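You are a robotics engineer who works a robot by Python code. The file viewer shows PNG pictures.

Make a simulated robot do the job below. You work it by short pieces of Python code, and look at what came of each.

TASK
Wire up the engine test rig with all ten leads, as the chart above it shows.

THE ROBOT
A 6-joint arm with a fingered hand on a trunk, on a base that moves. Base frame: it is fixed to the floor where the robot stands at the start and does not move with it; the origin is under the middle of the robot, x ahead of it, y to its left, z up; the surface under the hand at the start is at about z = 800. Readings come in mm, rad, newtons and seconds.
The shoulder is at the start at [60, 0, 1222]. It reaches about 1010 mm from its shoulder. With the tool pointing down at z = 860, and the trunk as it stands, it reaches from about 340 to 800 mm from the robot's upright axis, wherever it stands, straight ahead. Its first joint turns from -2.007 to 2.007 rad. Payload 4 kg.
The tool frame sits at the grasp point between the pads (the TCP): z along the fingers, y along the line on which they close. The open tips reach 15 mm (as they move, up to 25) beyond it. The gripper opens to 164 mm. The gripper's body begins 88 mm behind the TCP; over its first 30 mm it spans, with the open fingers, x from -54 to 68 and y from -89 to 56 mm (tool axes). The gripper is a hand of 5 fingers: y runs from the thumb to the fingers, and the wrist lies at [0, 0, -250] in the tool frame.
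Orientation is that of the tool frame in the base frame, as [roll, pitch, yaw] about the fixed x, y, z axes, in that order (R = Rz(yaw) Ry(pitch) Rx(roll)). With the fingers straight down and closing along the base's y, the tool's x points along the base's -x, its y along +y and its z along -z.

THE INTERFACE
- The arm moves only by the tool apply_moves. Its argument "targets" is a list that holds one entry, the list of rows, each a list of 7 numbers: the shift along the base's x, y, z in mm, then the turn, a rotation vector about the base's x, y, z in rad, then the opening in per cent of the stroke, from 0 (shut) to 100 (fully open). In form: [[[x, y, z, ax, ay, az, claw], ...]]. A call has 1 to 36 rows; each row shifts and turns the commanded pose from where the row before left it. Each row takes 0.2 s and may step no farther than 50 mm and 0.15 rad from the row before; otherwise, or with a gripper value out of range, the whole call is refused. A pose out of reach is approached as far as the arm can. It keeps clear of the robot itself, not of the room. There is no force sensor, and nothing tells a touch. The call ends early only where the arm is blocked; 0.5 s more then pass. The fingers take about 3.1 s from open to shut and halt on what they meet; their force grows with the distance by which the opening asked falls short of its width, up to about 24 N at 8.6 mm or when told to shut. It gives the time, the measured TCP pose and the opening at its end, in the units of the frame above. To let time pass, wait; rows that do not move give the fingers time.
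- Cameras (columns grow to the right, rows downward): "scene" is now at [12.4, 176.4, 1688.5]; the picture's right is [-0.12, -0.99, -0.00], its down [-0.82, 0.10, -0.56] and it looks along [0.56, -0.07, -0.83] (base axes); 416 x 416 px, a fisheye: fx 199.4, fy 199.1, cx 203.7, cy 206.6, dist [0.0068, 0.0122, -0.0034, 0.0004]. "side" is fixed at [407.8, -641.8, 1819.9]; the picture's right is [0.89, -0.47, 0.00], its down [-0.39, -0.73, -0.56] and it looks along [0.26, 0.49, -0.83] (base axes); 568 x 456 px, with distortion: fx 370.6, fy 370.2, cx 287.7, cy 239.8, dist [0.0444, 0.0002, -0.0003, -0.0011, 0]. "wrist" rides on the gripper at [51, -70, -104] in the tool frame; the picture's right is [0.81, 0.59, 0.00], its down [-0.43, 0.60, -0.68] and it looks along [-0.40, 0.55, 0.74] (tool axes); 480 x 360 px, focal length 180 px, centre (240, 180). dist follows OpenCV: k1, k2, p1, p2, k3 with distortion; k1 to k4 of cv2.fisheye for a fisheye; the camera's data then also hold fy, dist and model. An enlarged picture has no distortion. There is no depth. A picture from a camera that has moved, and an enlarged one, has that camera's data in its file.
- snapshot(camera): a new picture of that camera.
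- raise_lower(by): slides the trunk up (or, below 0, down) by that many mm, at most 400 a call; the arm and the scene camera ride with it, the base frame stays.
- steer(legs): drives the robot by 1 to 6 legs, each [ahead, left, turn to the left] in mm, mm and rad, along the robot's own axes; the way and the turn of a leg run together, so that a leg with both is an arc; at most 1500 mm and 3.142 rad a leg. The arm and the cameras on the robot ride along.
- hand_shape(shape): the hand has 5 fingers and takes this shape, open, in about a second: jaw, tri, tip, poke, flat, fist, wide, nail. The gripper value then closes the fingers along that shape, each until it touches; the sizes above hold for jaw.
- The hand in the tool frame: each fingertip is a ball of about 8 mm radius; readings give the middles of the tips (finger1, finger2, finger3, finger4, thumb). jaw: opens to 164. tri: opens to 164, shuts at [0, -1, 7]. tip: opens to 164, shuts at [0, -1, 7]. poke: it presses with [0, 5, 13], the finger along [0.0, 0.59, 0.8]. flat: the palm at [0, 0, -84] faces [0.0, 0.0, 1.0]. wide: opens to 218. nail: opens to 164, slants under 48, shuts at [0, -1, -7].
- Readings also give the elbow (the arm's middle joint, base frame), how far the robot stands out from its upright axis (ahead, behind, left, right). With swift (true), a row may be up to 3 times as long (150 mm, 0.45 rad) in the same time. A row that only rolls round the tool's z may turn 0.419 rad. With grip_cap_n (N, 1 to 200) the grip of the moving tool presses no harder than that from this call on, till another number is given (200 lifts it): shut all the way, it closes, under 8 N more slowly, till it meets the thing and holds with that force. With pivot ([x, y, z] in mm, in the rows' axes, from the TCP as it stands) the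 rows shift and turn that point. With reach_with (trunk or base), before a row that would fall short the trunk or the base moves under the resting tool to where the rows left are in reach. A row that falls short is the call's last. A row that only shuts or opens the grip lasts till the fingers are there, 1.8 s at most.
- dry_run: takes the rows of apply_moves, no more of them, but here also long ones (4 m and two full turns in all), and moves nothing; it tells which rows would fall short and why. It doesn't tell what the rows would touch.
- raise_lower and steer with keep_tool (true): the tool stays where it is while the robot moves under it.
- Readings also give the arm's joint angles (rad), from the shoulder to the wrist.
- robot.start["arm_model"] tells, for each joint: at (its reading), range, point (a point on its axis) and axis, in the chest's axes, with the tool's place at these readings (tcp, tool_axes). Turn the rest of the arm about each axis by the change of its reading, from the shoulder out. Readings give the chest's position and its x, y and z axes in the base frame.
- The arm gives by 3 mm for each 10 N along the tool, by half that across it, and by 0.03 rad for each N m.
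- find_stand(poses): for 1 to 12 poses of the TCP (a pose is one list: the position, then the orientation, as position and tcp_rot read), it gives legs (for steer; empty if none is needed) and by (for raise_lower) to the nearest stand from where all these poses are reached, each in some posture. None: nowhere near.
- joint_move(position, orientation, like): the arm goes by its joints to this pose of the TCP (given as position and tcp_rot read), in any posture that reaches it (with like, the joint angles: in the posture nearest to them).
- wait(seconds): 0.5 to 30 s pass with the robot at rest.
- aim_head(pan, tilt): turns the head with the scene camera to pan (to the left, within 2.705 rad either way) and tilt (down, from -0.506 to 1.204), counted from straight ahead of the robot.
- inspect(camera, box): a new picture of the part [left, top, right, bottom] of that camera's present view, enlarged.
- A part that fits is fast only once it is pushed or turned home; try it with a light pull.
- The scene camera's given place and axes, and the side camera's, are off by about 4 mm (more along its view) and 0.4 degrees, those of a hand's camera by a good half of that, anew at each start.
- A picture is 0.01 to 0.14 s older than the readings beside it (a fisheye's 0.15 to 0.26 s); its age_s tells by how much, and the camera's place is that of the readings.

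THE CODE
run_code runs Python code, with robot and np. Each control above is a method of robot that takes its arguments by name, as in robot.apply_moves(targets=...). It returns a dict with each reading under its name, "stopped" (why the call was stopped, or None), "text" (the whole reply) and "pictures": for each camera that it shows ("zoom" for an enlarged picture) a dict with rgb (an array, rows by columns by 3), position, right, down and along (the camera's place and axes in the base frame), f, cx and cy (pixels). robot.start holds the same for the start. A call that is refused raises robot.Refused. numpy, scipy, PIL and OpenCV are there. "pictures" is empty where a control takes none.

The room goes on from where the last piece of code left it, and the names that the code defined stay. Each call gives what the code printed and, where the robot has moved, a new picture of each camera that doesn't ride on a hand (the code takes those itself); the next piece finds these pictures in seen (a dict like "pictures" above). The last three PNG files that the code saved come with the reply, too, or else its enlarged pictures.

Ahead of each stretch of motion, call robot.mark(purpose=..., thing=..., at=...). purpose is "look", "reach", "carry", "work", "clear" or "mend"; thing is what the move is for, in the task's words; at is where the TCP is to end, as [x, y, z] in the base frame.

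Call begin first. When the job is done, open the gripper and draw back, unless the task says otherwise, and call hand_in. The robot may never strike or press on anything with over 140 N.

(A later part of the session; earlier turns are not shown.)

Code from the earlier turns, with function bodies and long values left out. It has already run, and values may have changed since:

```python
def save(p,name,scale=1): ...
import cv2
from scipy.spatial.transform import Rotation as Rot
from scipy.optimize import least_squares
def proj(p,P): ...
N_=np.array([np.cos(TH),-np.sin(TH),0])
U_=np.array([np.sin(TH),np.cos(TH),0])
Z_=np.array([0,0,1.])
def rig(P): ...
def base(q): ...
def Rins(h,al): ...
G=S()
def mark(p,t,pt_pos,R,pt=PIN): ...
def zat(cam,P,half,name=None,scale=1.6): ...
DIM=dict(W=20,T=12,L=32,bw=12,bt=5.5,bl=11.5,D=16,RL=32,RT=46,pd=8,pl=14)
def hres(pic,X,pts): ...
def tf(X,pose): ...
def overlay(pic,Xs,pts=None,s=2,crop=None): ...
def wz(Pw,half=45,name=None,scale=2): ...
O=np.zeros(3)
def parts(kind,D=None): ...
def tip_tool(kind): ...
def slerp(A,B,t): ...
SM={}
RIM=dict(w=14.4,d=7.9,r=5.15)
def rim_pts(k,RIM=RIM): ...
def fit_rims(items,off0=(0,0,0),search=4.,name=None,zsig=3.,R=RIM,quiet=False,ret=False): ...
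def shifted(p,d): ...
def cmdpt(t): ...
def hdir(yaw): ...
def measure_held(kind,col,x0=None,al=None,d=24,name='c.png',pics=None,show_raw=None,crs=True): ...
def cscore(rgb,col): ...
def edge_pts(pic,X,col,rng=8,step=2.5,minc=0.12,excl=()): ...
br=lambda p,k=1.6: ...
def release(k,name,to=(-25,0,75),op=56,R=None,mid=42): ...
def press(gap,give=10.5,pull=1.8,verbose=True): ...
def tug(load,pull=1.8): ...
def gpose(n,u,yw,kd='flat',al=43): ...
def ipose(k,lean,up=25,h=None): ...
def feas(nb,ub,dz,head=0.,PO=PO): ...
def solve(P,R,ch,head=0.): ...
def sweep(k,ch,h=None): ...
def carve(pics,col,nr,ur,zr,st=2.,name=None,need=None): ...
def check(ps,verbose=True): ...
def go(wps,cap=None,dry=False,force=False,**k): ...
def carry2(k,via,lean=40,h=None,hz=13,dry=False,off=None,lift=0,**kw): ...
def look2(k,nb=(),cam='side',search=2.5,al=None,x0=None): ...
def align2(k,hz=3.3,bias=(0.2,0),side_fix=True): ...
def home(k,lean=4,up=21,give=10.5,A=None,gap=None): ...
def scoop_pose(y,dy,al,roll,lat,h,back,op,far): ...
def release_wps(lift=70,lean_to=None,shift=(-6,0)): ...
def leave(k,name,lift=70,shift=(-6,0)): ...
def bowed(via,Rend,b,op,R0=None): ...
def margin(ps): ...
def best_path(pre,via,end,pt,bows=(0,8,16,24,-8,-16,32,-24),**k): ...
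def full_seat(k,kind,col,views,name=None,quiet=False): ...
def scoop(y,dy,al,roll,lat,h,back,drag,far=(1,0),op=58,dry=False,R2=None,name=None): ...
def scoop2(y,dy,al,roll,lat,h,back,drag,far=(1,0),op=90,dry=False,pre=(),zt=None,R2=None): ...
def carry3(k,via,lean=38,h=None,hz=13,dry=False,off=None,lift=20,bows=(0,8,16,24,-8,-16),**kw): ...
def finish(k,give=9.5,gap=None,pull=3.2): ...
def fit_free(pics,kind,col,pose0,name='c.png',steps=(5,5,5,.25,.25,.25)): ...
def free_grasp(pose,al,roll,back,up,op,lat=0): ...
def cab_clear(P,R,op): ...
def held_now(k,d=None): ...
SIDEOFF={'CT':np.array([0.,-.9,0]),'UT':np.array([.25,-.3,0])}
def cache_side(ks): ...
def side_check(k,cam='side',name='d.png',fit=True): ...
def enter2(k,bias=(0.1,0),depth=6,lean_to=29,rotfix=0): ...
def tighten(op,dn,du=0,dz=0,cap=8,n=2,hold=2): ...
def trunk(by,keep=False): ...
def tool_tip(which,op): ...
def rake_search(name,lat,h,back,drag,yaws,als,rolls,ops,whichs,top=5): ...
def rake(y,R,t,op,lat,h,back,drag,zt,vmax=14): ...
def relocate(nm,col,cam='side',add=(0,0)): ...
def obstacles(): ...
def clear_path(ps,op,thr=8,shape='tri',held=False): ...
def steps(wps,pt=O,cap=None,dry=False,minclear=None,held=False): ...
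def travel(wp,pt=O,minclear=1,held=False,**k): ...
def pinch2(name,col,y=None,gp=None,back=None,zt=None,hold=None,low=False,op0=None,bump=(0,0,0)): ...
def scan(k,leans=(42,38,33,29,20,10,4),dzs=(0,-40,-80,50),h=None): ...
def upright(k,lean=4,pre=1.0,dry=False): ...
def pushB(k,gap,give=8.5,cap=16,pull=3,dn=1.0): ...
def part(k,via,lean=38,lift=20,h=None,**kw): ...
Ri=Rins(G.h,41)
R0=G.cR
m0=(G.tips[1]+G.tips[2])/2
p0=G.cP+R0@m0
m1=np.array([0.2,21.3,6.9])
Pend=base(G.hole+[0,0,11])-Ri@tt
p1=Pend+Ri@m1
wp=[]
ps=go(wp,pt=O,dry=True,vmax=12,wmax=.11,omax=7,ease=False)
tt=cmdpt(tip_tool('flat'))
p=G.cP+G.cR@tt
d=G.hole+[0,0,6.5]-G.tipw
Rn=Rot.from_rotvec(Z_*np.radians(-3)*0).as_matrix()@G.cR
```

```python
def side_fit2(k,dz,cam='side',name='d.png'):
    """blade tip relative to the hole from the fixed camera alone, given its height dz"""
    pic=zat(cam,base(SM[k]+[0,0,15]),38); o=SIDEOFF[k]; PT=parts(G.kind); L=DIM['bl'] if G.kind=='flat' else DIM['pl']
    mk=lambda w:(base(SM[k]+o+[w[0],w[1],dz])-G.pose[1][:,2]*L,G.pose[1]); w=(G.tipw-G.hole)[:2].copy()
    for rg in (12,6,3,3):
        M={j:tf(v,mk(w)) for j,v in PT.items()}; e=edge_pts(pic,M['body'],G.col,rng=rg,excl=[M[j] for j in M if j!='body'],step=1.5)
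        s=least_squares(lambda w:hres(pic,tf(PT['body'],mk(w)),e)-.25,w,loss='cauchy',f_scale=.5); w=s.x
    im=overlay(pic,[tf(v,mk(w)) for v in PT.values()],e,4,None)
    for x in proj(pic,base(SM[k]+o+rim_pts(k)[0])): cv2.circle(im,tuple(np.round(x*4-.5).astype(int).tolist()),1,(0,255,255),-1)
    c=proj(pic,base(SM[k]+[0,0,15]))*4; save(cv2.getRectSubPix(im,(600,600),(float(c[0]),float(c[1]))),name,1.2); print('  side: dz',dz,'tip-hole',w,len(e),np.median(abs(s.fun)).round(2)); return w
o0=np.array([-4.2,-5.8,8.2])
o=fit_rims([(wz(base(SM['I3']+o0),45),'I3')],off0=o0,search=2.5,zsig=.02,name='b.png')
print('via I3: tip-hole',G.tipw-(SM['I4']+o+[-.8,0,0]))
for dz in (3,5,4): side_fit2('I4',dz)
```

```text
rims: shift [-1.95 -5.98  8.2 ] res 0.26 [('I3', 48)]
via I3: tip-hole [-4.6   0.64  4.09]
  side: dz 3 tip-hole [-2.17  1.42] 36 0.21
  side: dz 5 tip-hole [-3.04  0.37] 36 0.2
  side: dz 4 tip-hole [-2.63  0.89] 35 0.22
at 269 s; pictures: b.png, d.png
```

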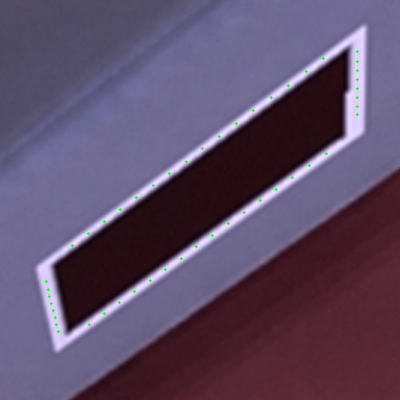

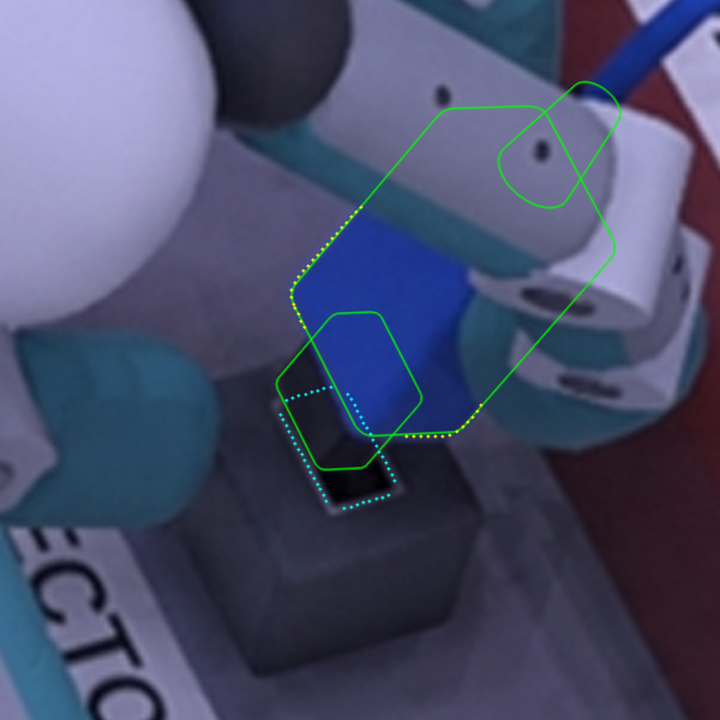

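```python
zat('scene',base(SM['I4']+[0,20,15]),22,'s.png');
print(G.hole-SM['I4'],G.tipw-SM['I4'],G.log[-3:])
```

```text
[-6.46 -7.4   8.6 ] [-7.35 -5.34 12.29] [(265.8, array([ 876.1, -230.2,  918.9]), array([[ 0.15,  0.75,  0.65],
       [ 0.99, -0.11, -0.1 ],
       [-0.  ,  0.66, -0.76]]), array([ 875.32, -229.35,  918.39]), array([[ 0.15,  0.75,  0.65],
       [ 0.99, -0.12, -0.1 ],
       [ 0.  ,  0.66, -0.75]]), array([[ 89.2, -28.5,   5.2],
       [ 17. ,  13.8,   4.5],
       [-17. ,  13.6,   4.9],
       [-88.9, -28.2,   4.4],
       [ -0.6, -13.2,   0.7]]), array([ 0.24,  0.44,  0.  ,  1.85,  0.39,  0.15, -0.46])), (267.1, array([ 883.4, -230.3,  915.6]), array([[ 0.15,  0.75,  0.65],
       [ 0.99, -0.11, -0.1 ],
       [-0.  ,  0.65, -0.76]]), array([ 882.95, -230.17,  916.39]), array([[ 0.15,  0.75,  0.65],
       [ 0.99, -0.12, -0.1 ],
       [ 0.  ,  0.66, -0.75]]), array([[ 111.6,  -37.2,  -10.6],
       [  15.6,   20.4,    7.9],
       [ -16.3,   20.4,    8.6],
       [-112.3,  -36.5,  -11.5],
       [  -0.4,  -23.3,    5.8]]), array([ 0.24,  0.46,  0.  ,  1.83,  0.37,  0.15, -0.43])), (268.5, array([ 873.7, -227.2,  913.8]), array([[ 0.28,  0.73,  0.62],
       [ 0.96, -0.2 , -0.19],
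       [-0.02,  0.65, -0.76]]), array([ 873.57, -227.88,  914.15]), array([[ 0.28,  0.73,  0.63],
       [ 0.96, -0.2 , -0.2 ],
       [-0.02,  0.66, -0.75]]), array([[ 112.4,  -37. ,  -11.4],
       [  15.7,   18.3,    6.7],
       [ -15.7,   18.8,    6.6],
       [-112.1,  -35.9,  -11.1],
       [   0.1,  -22.9,    7.4]]), array([ 0.19,  0.44,  0.  ,  1.86, -0.47,  0.15,  0.52]))]
at 269 s; pictures: s.png
```

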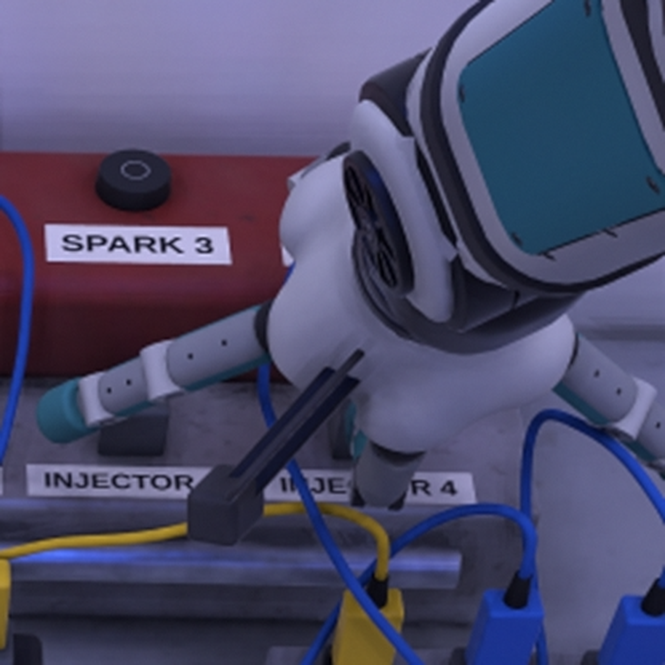

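```python
G.hole=G.tipw-[-2.6,0.7,3.9]
align2('I4',hz=2.6,bias=(-0.1,0),side_fix=False)
pose=measure_held('flat','blue',x0=G.hx); G.pose=pose; G.tipw=rig(pose[0]+pose[1][:,2]*10.9); print(G.tipw-G.hole)
for dz in (2,3.2,2.6): side_fit2('I4',dz)
save(br(wz(base(G.hole+[0,0,10]),45),1.5),'a.png',2)
```

```text
t 269.4 stopped None | tcp rig [901.99 -89.72 912.  ] meas-cmd [ 1.24  1.57 -0.85] rot [0.6 8.  4.4] w 30.0 q [ 0.19  0.45  1.85 -0.46  0.15  0.51]
   tips [[112.4, -37.0, -11.4], [14.9, 17.9, 7.1], [-14.6, 18.4, 6.7], [-112.1, -35.9, -11.1], [0.1, -22.9, 7.4]]
  held: face [ 0.15 -5.22 18.08] alpha,lean,roll [64.3  -1.56 -4.56] | pinch behind face 25.9 off axis [-0.7   0.01  0.  ] (np.float64(0.3), 136)
[-1.79  0.14  2.97]
  side: dz 2 tip-hole [-0.71  0.89] 38 0.16
  side: dz 3.2 tip-hole [-1.21  0.28] 38 0.16
  side: dz 2.6 tip-hole [-0.98  0.58] 38 0.18
at 269 s; pictures: scene, side, c.png, d.png, a.png
```

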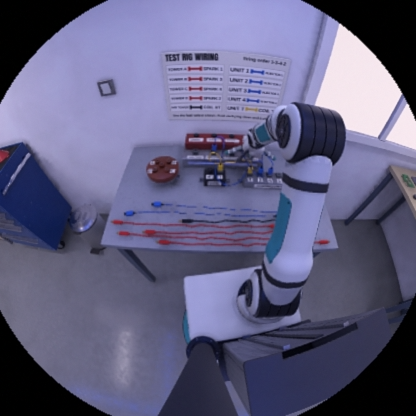

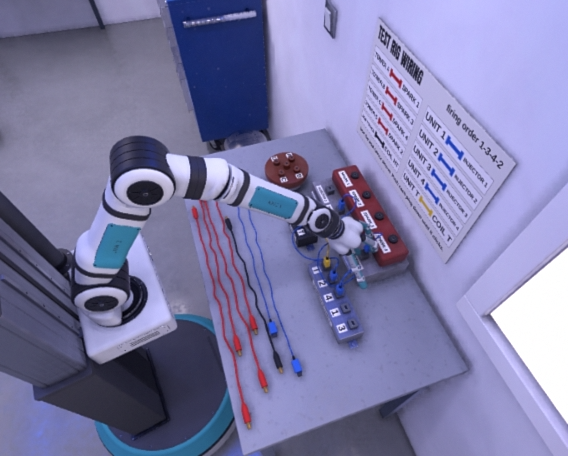

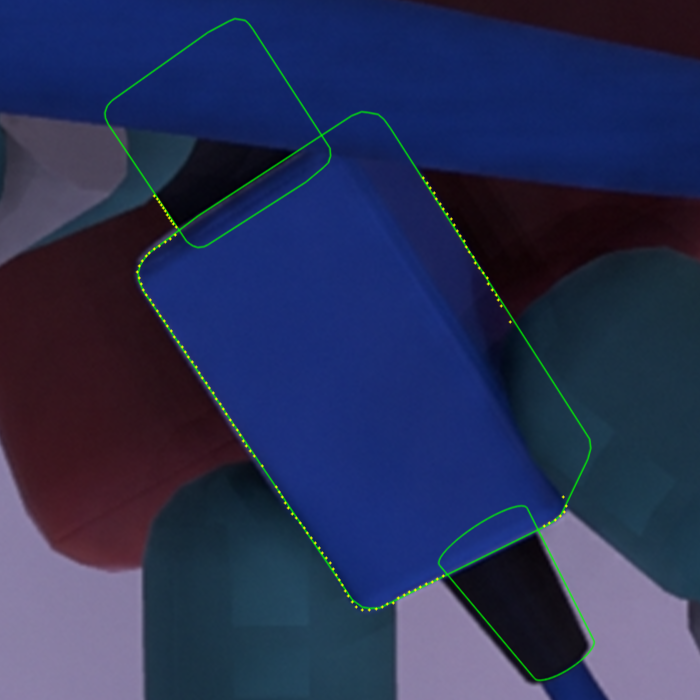

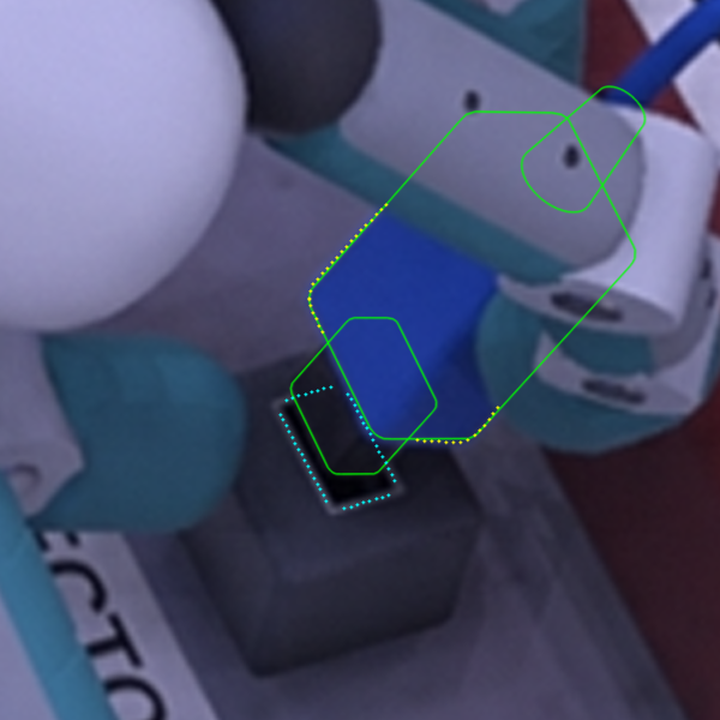

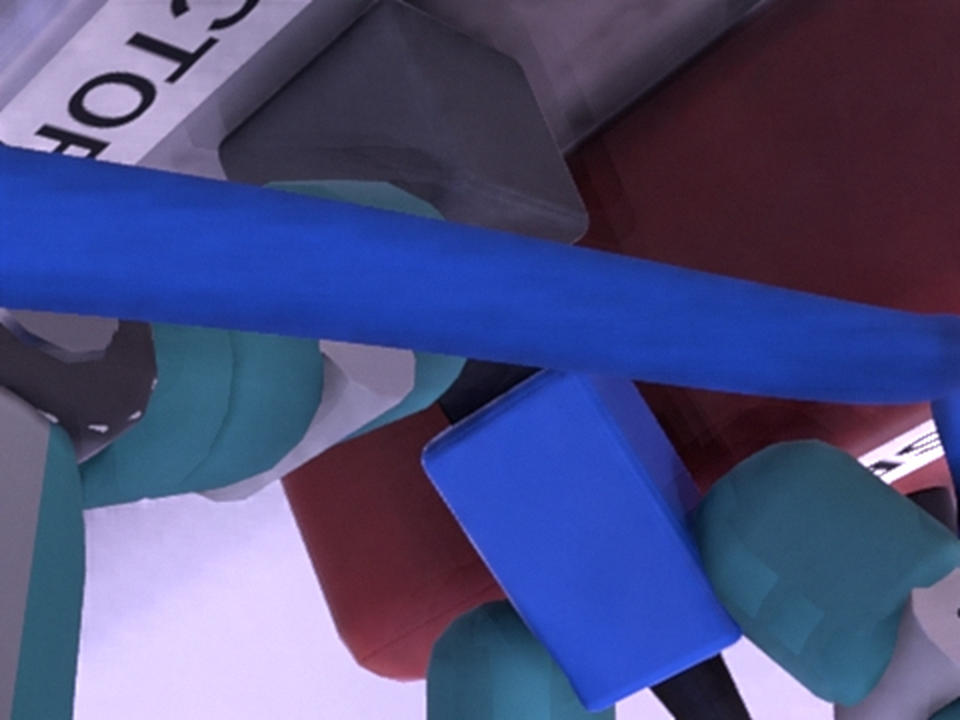

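```python
G.hole=G.tipw-[-1.2,0.35,2.9]
enter2('I4',bias=(0.1,0),depth=7)
zat('side',base(SM['I4']+[0,0,15]),25,'s.png');
```

```text
t 271.4 stopped None | tcp rig [887.68 -88.2  910.4 ] meas-cmd [1.47 3.12 2.62] rot [-1.  -1.9  0.5] w 30.4 q [ 0.19  0.47  1.74 -0.18  0.44  0.22]
   tips [[112.4, -37.0, -11.4], [15.0, 19.9, 6.8], [-13.9, 20.2, 6.4], [-112.1, -35.9, -11.1], [0.1, -22.9, 7.4]]
  held: face [ 1.21  8.49 25.29] alpha,lean,roll [26.18 -0.01 -3.17] | pinch behind face 21.9 off axis [-0.78  2.09  0.  ] (np.float64(0.32), 191)
  load 3.2 gap about 10.2 face - hole [ 0.61 -0.66] tilt [ 2.7  -2.82]
at 271 s; pictures: scene, side, c.png, a.png, s.png
```

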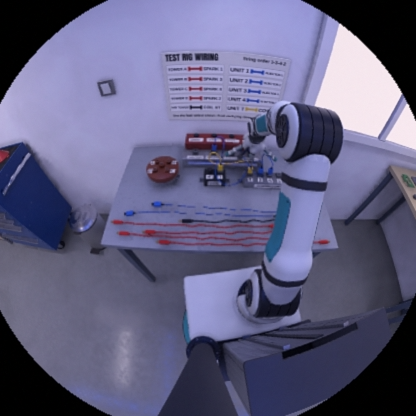

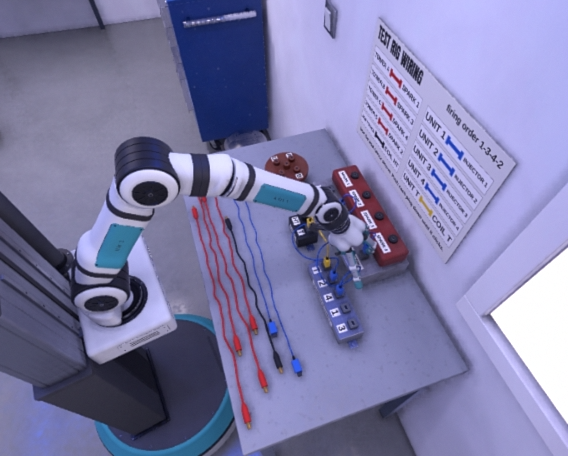

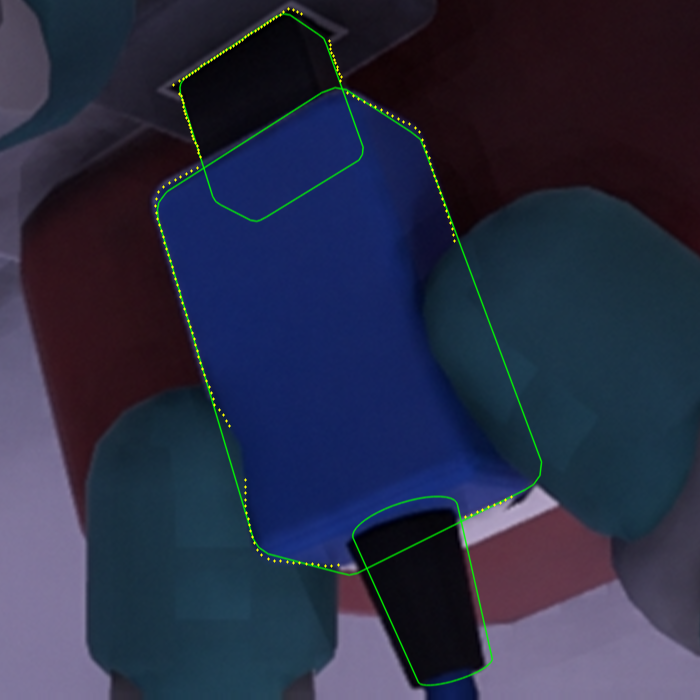

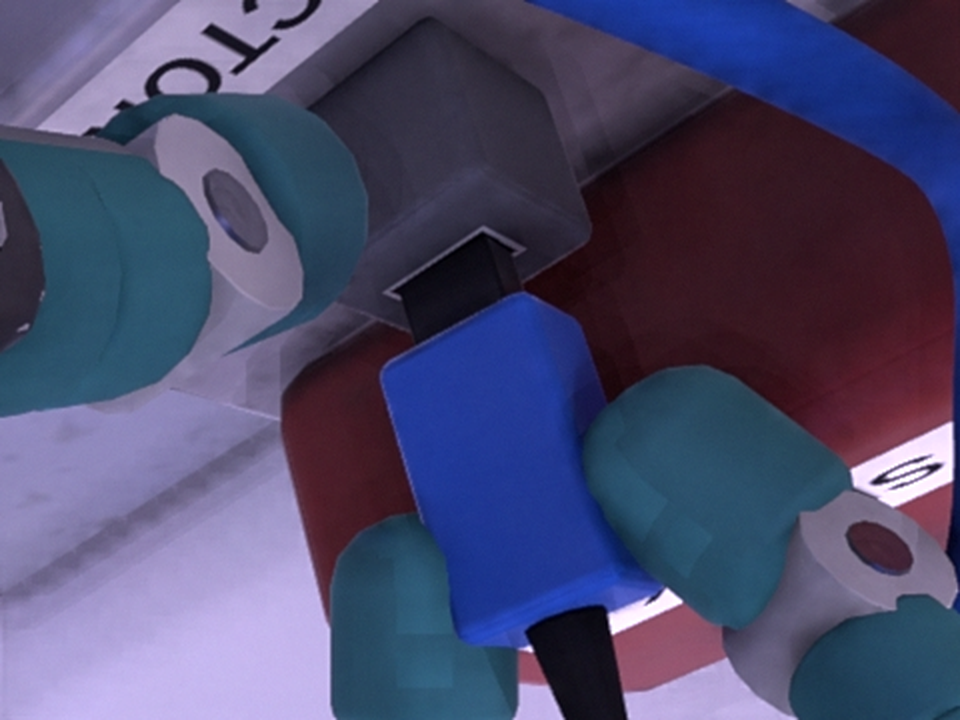

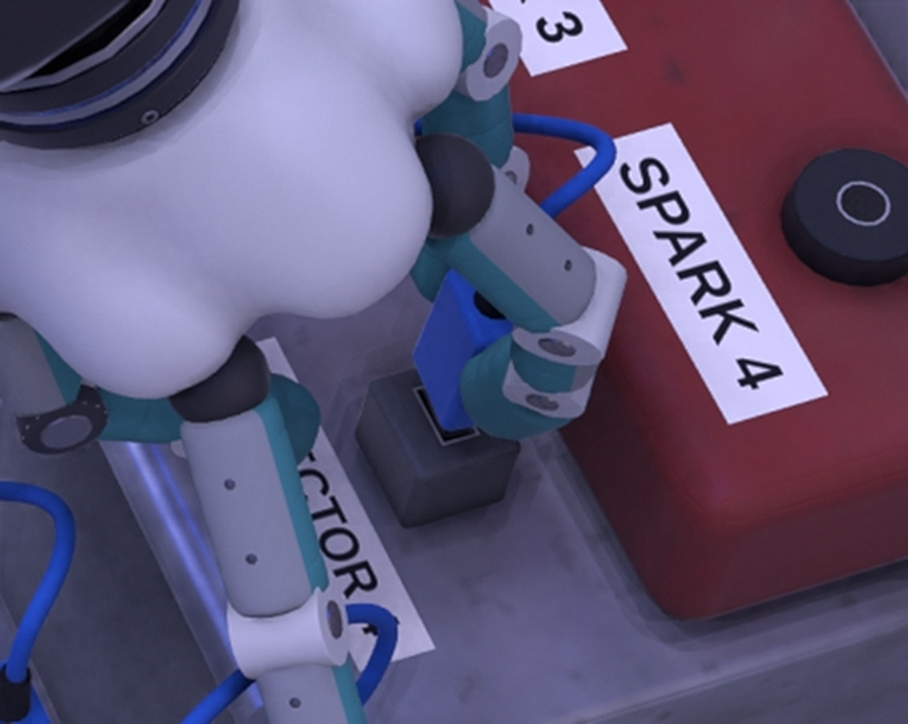

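```python
pic=wz(base(G.hole+[0,0,1]),18); save(np.clip(pic['rgb']*2.6,0,255).astype(np.uint8),'a.png',2)
p2=zat('side',base(SM['I4']+[0,0,3]),8); save(np.clip(p2['rgb']*2.0,0,255).astype(np.uint8),'s.png',1.6)
```

```text
at 271 s; pictures: a.png, s.png
```

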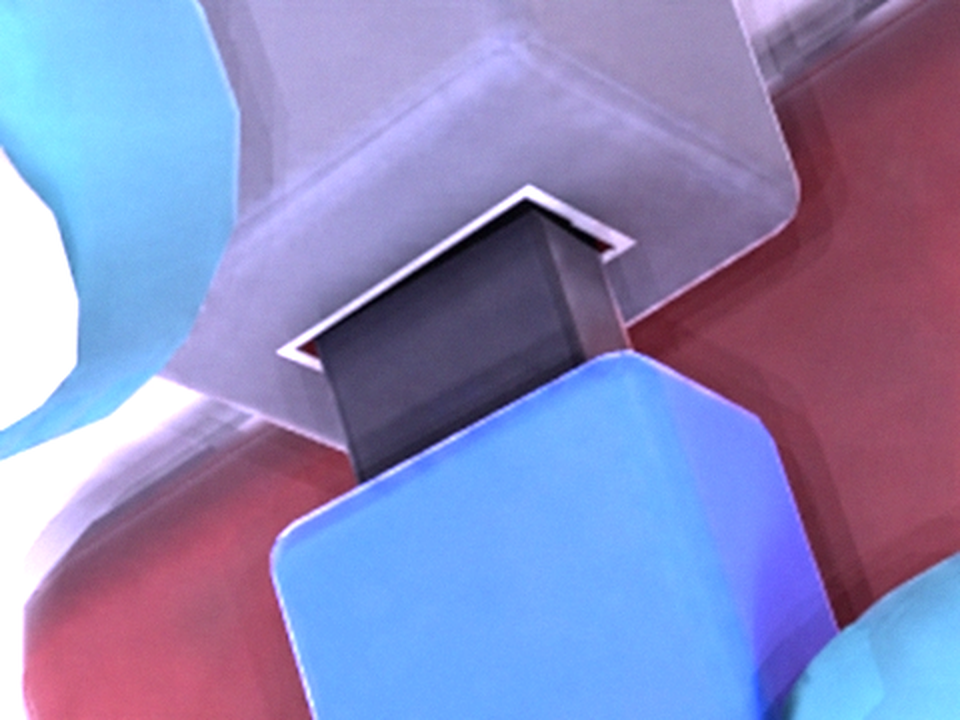

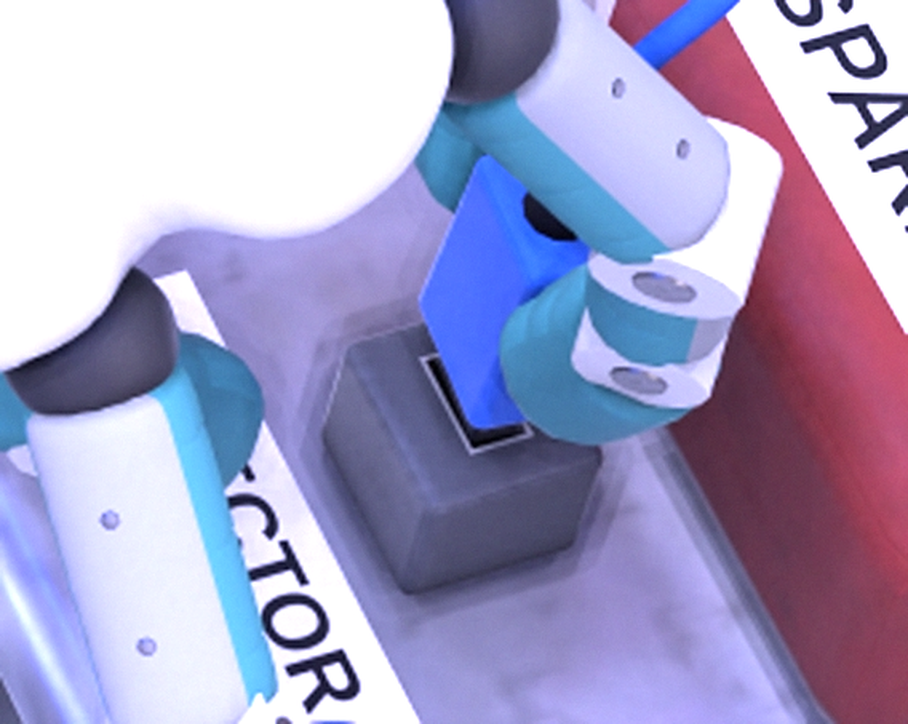

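```python
def inslot(k,gap0=7,name='c.png',side=True,quiet=False):
    kd,col=G.kind,G.col; o0=G.hole-SM[k]+[0,0,0]; ld=G.P-G.cP
    pw=wz(base(G.hole+[0,0,16]),42); pr=wz(base(G.hole),28)
    o=fit_rims([(pr,k)],off0=o0-[0,0,np.clip(ld[2]-G.mc0,0,9)],search=3,zsig=.02,quiet=True); pics=[shifted(pw,-o)]
    if side: pics.append(shifted(zat('side',base(SM[k]+[0,0,15]),38),-SIDEOFF[k]))
    Rw=np.stack([U_,N_,-Z_],1); PT=parts(kd)
    def mk(w):
        R=Rot.from_rotvec(U_*np.radians(w[3])+N_*np.radians(w[4])+Z_*np.radians(w[5])).as_matrix()@Rw
        return base(SM[k]+[w[1],w[2],0])-R[:,2]*w[0],R
    w=np.array([gap0,0,0,0,0,0.])
    for rg in (14,8,5,3,3):
        M={j:tf(v,mk(w)) for j,v in PT.items()}; E=[edge_pts(p,M['body'],col,rng=rg if i==0 else min(rg,7),excl=[M['boot']] if 'boot' in M else [],step=1.5 if i else 3) for i,p in enumerate(pics)]
        s=least_squares(lambda w:np.concatenate([(hres(p,tf(PT['body'],mk(w)),e)-.25*i)*(1+i) for i,(p,e) in enumerate(zip(pics,E)) if len(e)]+[[w[1]*3,w[2]*3,w[3]*.1,w[4]*.1,w[5]*.2]]),w,loss='cauchy',f_scale=.6); w=s.x
    R=mk(w)[1]; G.slot=(w,R)
    print('  ',k,'gap %.1f n %.1f u %.1f rot about u %.1f n %.1f z %.1f'%tuple(w),'axis',rig(R[:,2]),np.median(abs(s.fun)).round(2),[len(e) for e in E],'rim',o)
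    if name: save(np.hstack([overlay(p,[tf(v,mk(w)) for j,v in PT.items() if j!='tip'],e,2.2 if i==0 else 4,600) for i,(p,e) in enumerate(zip(pics,E))]),name)
    return w
inslot('I4',9)
```

```text
I4 gap 9.0 n 0.3 u 0.1 rot about u 3.4 n 1.6 z -3.7 axis [-0.06  0.03 -1.  ] 0.52 [108, 61] rim [-4.57 -7.19  5.23]
at 271 s; pictures: c.png
```

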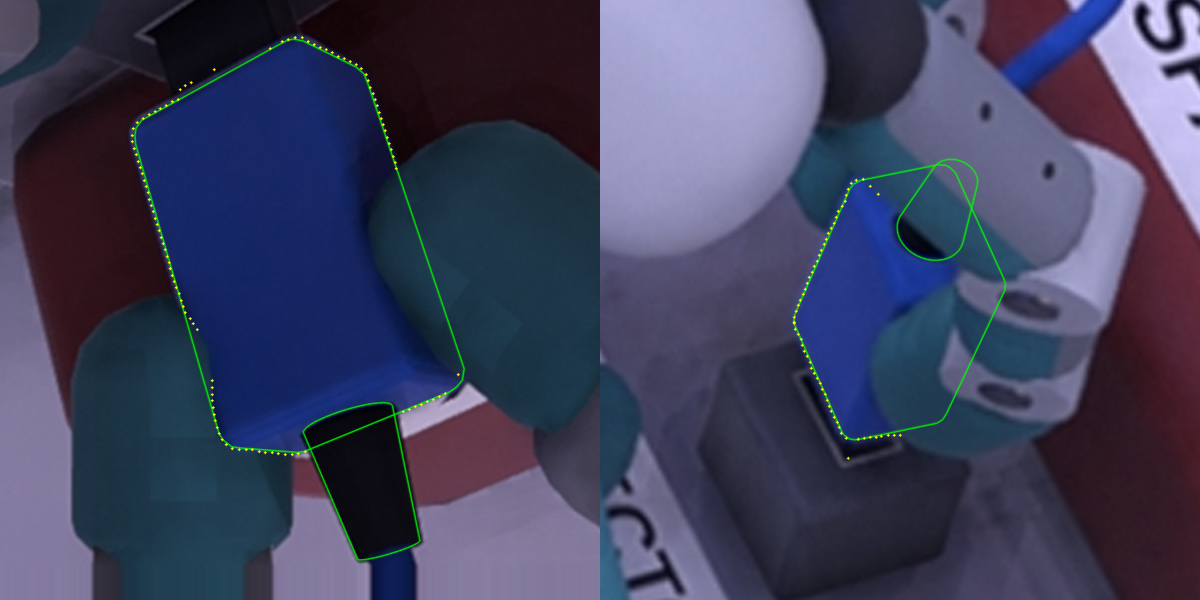

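```python
def square(k,dz=-4,gain=1.15,ease=1.0):
    w,Rp=G.slot; Rw=np.stack([U_,N_,-Z_],1); mid=(G.tips[1]+G.tips[2])/2; pc=cmdpt(mid); p=G.cP+G.cR@pc
    hgt=rig(G.P+G.R@mid)[2]-G.hole[2]; sh=(Rp[:,2]*[1,1,0])*hgt
    R1=Rot.from_rotvec(-Z_*np.radians(w[5]*gain if G.kind=='flat' else 0)).as_matrix()@G.cR
    go([(p+sh+[0,0,ease],R1,G.open),(p+sh+[0,0,dz*.5],R1,G.open),(p+sh+[0,0,dz],R1,G.open)],pt=pc,vmax=3,wmax=.05,ease=False)
    print('  load',(G.P-G.cP)[2]-G.mc0)
square('I4',dz=-3)
inslot('I4',6.5)
```

```text
t 272.5 stopped None | tcp rig [884.91 -90.56 909.3 ] meas-cmd [0.61 1.36 4.52] rot [-2.7  2.1  3.8] w 30.1 q [ 0.21  0.47  1.75 -0.09  0.42  0.05]
   tips [[112.4, -37.0, -11.4], [14.1, 17.5, 6.8], [-15.4, 18.8, 6.2], [-112.1, -35.9, -11.1], [0.1, -22.9, 7.4]]
  load 5.123188468764738
Traceback (most recent call last):
  File "code209", line 9, in <module>
    inslot('I4',6.5)
    ~~~~~~^^^^^^^^^^
  File "code208", line 13, in inslot
    M={j:tf(v,mk(w)) for j,v in PT.items()}; E=[edge_pts(p,M['body'],col,rng=rg if i==0 else min(rg,7),excl=[M['boot']] if 'boot' in M else [],step=1.5 if i else 3) for i,p in enumerate(pics)]
                                                ~~~~~~~~^^^^^^^^^^^^^^^^^^^^^^^^^^^^^^^^^^^^^^^^^^^^^^^^^^^^^^^^^^^^^^^^^^^^^^^^^^^^^^^^^^^^^^^^^^^^^^^^^^^^^^^^^^^^
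  File "code64", line 9, in edge_pts
    k=np.arange(-rng-4,rng+3.01,.25); Q=p[:,None]+k[None,:,None]*nr[:,None]
                                                  ~~~~~~~~~~~~~~^~~~~~~~~~~
numpy._core._exceptions._ArrayMemoryError: Unable to allocate 8.47 GiB for an array with shape (4031007, 141, 2) and data type float64
at 272 s; pictures: scene, side, 1367_zoom.png, 1369_zoom.png, 1371_zoom.png
```

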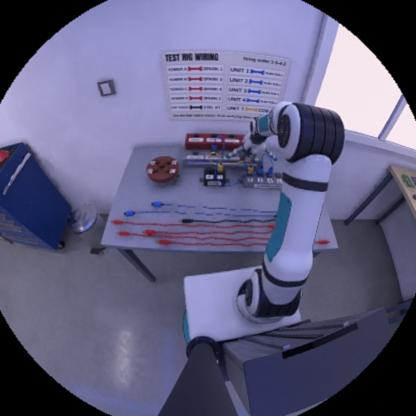

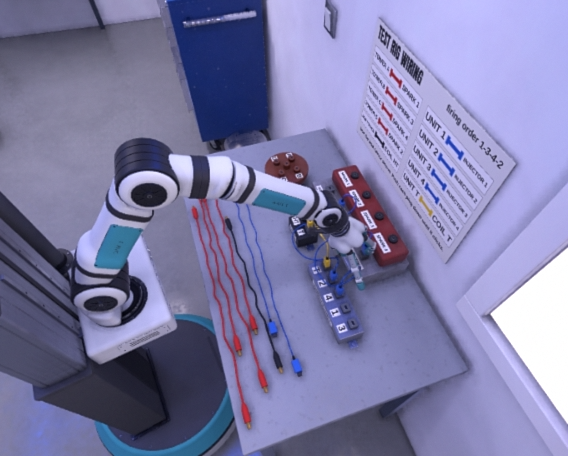

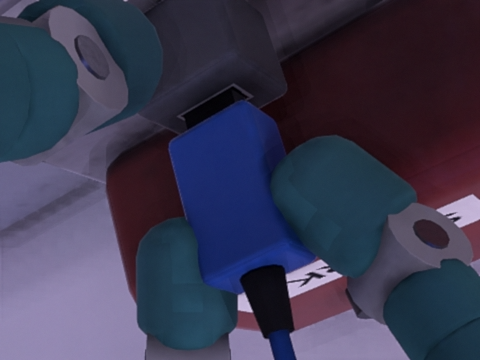

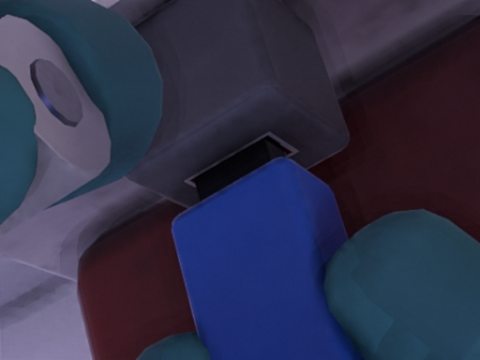

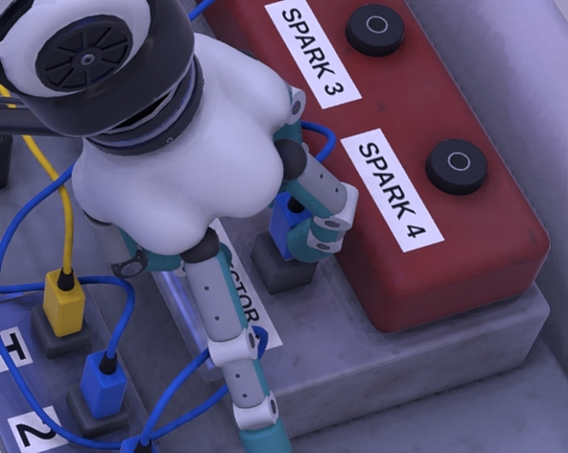

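```python
def inslot(k,gap0=7,name='c.png',side=True,quiet=False):
    kd,col=G.kind,G.col; o0=G.hole-SM[k]+[0,0,0]
    pw=wz(base(G.hole+[0,0,16]),42); pr=wz(base(G.hole),28); best=None
    for dz in (0,1.5,3,4.5):
        o,ob=fit_rims([(pr,k)],off0=o0-[0,0,dz],search=2.5,zsig=.02,quiet=True,ret=True); n=len(ob[0][2]); d=np.linalg.norm((o-o0)[:2])+.25*dz-.03*n
        if n>=6 and (best is None or d<best[0]): best=(d,o)
    o=o0 if best is None or best[0]>5 else best[1]; pics=[shifted(pw,-o)]
    if side and k in SIDEOFF: pics.append(shifted(zat('side',base(SM[k]+[0,0,15]),38),-SIDEOFF[k]))
    Rw=np.stack([U_,N_,-Z_],1); PT=parts(kd)
    def mk(w):
        R=Rot.from_rotvec(U_*np.radians(w[3])+N_*np.radians(w[4])+Z_*np.radians(w[5])).as_matrix()@Rw
        return base(SM[k]+[w[1],w[2],0])-R[:,2]*w[0],R
    w=np.array([gap0,0,0,0,0,0.]); bd=np.array([[-3,-5,-5,-30,-30,-15],[16,5,5,30,30,15.]])
    for rg in (14,8,5,3,3):
        M={j:tf(v,mk(w)) for j,v in PT.items()}; E=[edge_pts(p,M['body'],col,rng=rg if i==0 else min(rg,7),excl=[M['boot']] if 'boot' in M else [],step=1.5 if i else 3) for i,p in enumerate(pics)]
        s=least_squares(lambda w:np.concatenate([(hres(p,tf(PT['body'],mk(w)),e)-.25*i)*(1+i) for i,(p,e) in enumerate(zip(pics,E)) if len(e)]+[[w[1]*3,w[2]*3,w[3]*.1,w[4]*.1,w[5]*(.2 if kd=='flat' else 5)]]),w,loss='cauchy',f_scale=.6,bounds=bd); w=s.x
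    R=mk(w)[1]; G.slot=(w,R)
    print('  ',k,'gap %.1f n %.1f u %.1f rot about u %.1f n %.1f z %.1f'%tuple(w),'axis',rig(R[:,2]),np.median(abs(s.fun)).round(2),[len(e) for e in E],'rim',o)
    if name: save(np.hstack([overlay(p,[tf(v,mk(w)) for j,v in PT.items() if j!='tip'],e,2.2 if i==0 else 4,600) for i,(p,e) in enumerate(zip(pics,E))]),name)
    return w
inslot('I4',6); print(G.hole-SM['I4'])
```

```text
I4 gap 5.9 n 0.0 u -0.1 rot about u -3.4 n -0.5 z 0.2 axis [ 0.06 -0.01 -1.  ] 0.47 [108, 68] rim [-4.74 -6.92  5.46]
[-5.34 -6.25  8.46]
at 272 s; pictures: c.png
```

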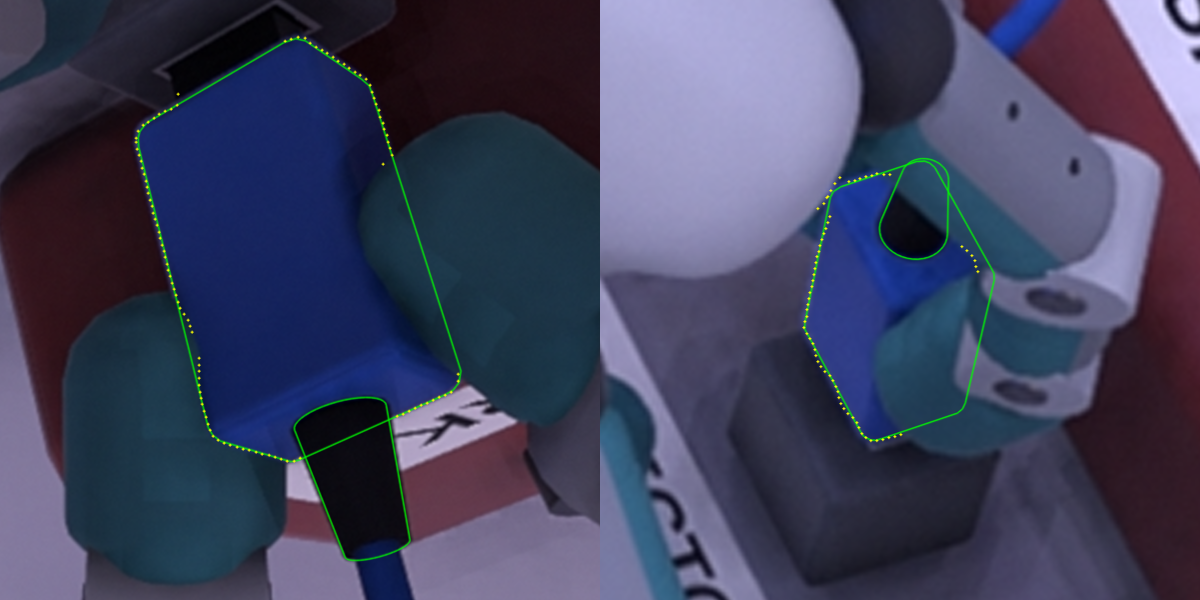

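```python
mark('work',G.thing,G.cP+[0,0,-6],G.cR,O)
tighten(18,5.2,0,0.5,cap=200,n=3,hold=2)
inslot('I4',5.5)
```

```text
t 274.0 stopped None | tcp rig [891.1  -90.61 907.6 ] meas-cmd [1.6  1.31 2.32] rot [-1.5  5.1  3.6] w 21.7 q [ 0.21  0.48  1.72 -0.08  0.43  0.05]
   tips [[92.7, -31.8, 2.8], [14.3, 7.3, 3.6], [-14.8, 8.0, 3.8], [-97.0, -32.0, 2.2], [0.2, -2.4, -2.9]]
   I4 gap 2.5 n -1.4 u -0.1 rot about u -10.4 n 1.0 z -0.4 axis [ 0.18  0.02 -0.98] 0.33 [67, 37] rim [-5.34 -6.25  8.46]
at 274 s; pictures: scene, side, c.png
```

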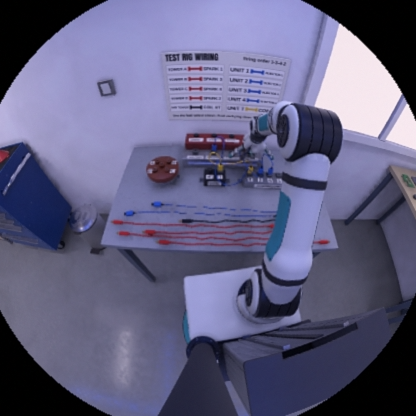

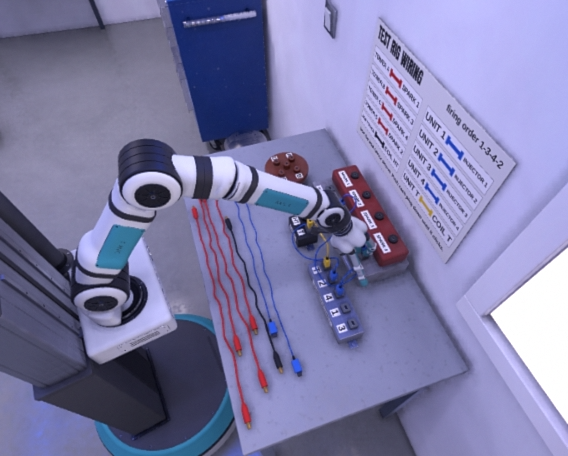

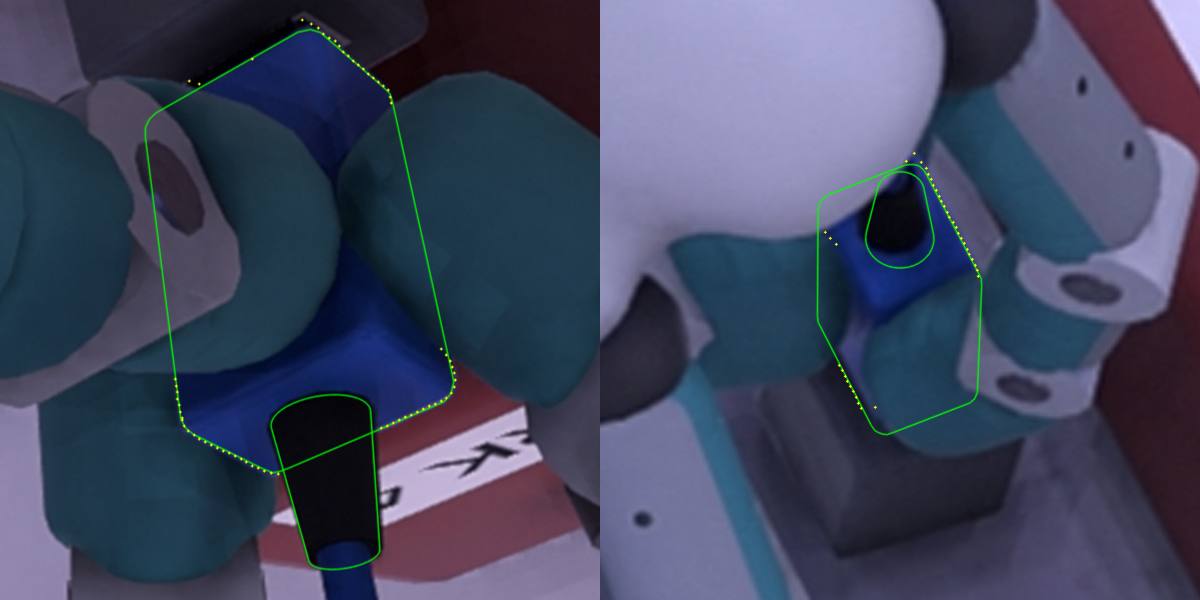

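```python
print([rig(G.P+G.R@x)-G.hole for x in G.tips[[1,2,4]]])
print([ [rig(l[1]+l[2]@x)-G.hole for x in l[5][[1,2]]] for l in G.log[-3:]])
save(br(wz(base(G.hole+[0,0,10]),40),1.8),'a.png',2)
p2=zat('side',base(SM['I4']+[0,0,15]),14); save(np.clip(p2['rgb']*1.5,0,255).astype(np.uint8),'s.png',1.6)
```

```text
[array([-5.38, 15.95, 24.48]), array([ -6.02, -13.12,  25.92]), array([-17.65,   2.46,  26.12])]
[[array([ 4.81, 16.93, 30.67]), array([  1.34, -11.71,  32.4 ])], [array([-1.11, 15.41, 28.33]), array([ -1.62, -14.01,  30.81])], [array([-5.38, 15.95, 24.48]), array([ -6.02, -13.12,  25.92])]]
at 274 s; pictures: a.png, s.png
```

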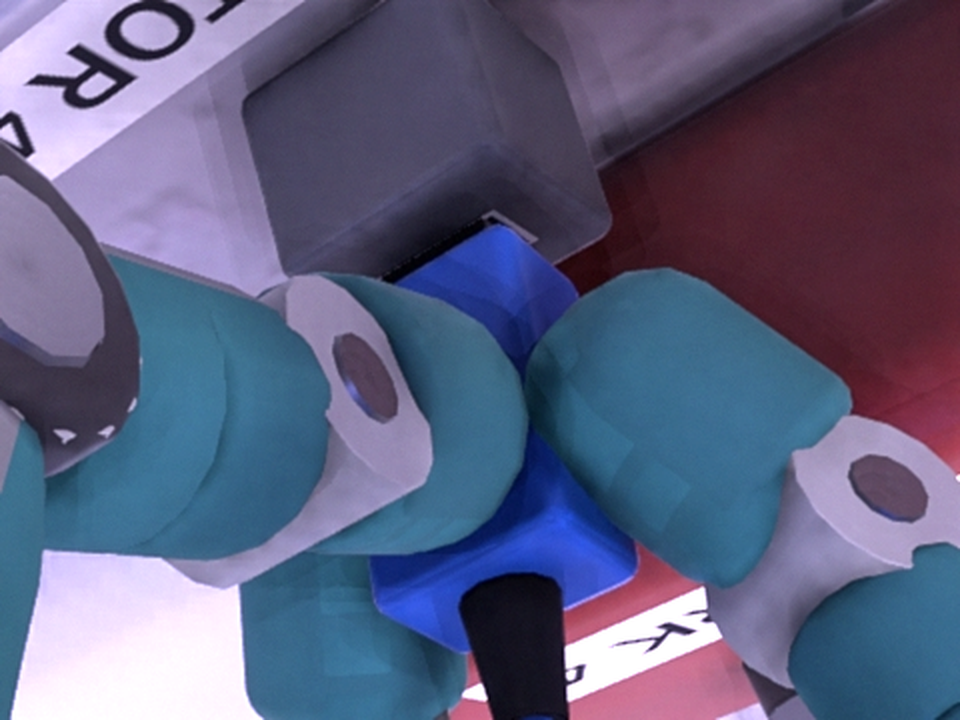

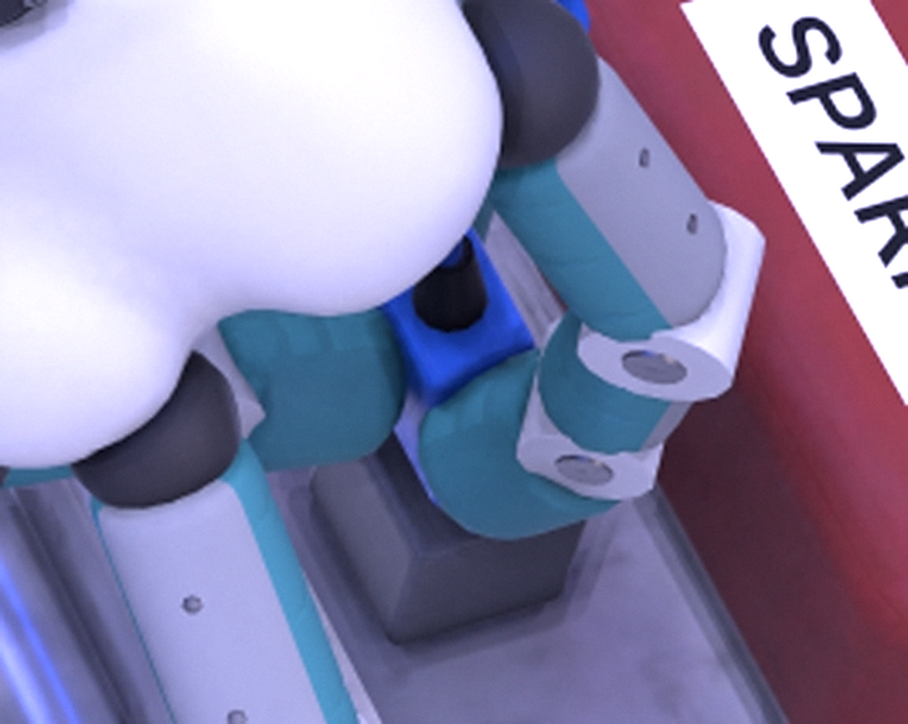

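```python
def swing(deg,dz=0,dn=0):
    c=base(G.hole+[0,0,-2]); pc=G.cR.T@(c-(G.P-G.cP)*[0,0,1]-G.cP); p=G.cP+G.cR@pc
    side=np.cross(Z_,-G.h); R1=Rot.from_rotvec(side*np.radians(deg)).as_matrix()@G.cR
    print('  lean to',np.degrees(np.arccos(-R1[2,2])).round(1))
    return [(p+base([dn,0,dz]),R1,G.open)],pc
wp,pc=swing(11.5,dz=-.5); print(rig(wp[0][0]-wp[0][1]@pc+wp[0][1]@((G.tips[1]+G.tips[2])/2))-G.hole)
```

```text
lean to 17.8
[-1.72  0.08 23.33]
at 274 s; pictures: none, as the robot has not moved
```

```python
wp,pc=swing(11.5,dz=-.5,dn=1.0); go(wp,pt=pc,wmax=.08,ease=False)
print([rig(G.P+G.R@x)-G.hole for x in G.tips[[1,2,4]]])
inslot('I4',5)
G.A1=wz(base(G.hole+[0,0,6]),34); save(br(G.A1),'a.png',1.5)
```

```text
lean to 17.8
t 275.1 stopped None | tcp rig [893.62 -89.91 907.4 ] meas-cmd [-2.53  2.01  0.02] rot [-1.5  5.3  5.2] w 17.1 q [ 0.2   0.58  1.51 -0.07  0.75  0.02]
   tips [[112.8, -35.7, -9.5], [15.0, 12.6, 7.7], [-15.4, 15.1, 8.2], [-111.9, -35.9, -9.8], [-0.8, -16.5, 7.0]]
[array([ 3.18, 17.01, 20.14]), array([  4.65, -13.4 ,  22.02]), array([-25.36,   1.8 ,  13.02])]
   I4 gap 6.0 n 1.2 u 0.4 rot about u 3.9 n -1.8 z -8.5 axis [-0.07 -0.03 -1.  ] 0.59 [107, 72] rim [-5.34 -6.25  8.46]
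at 275 s; pictures: scene, side, c.png, a.png
```

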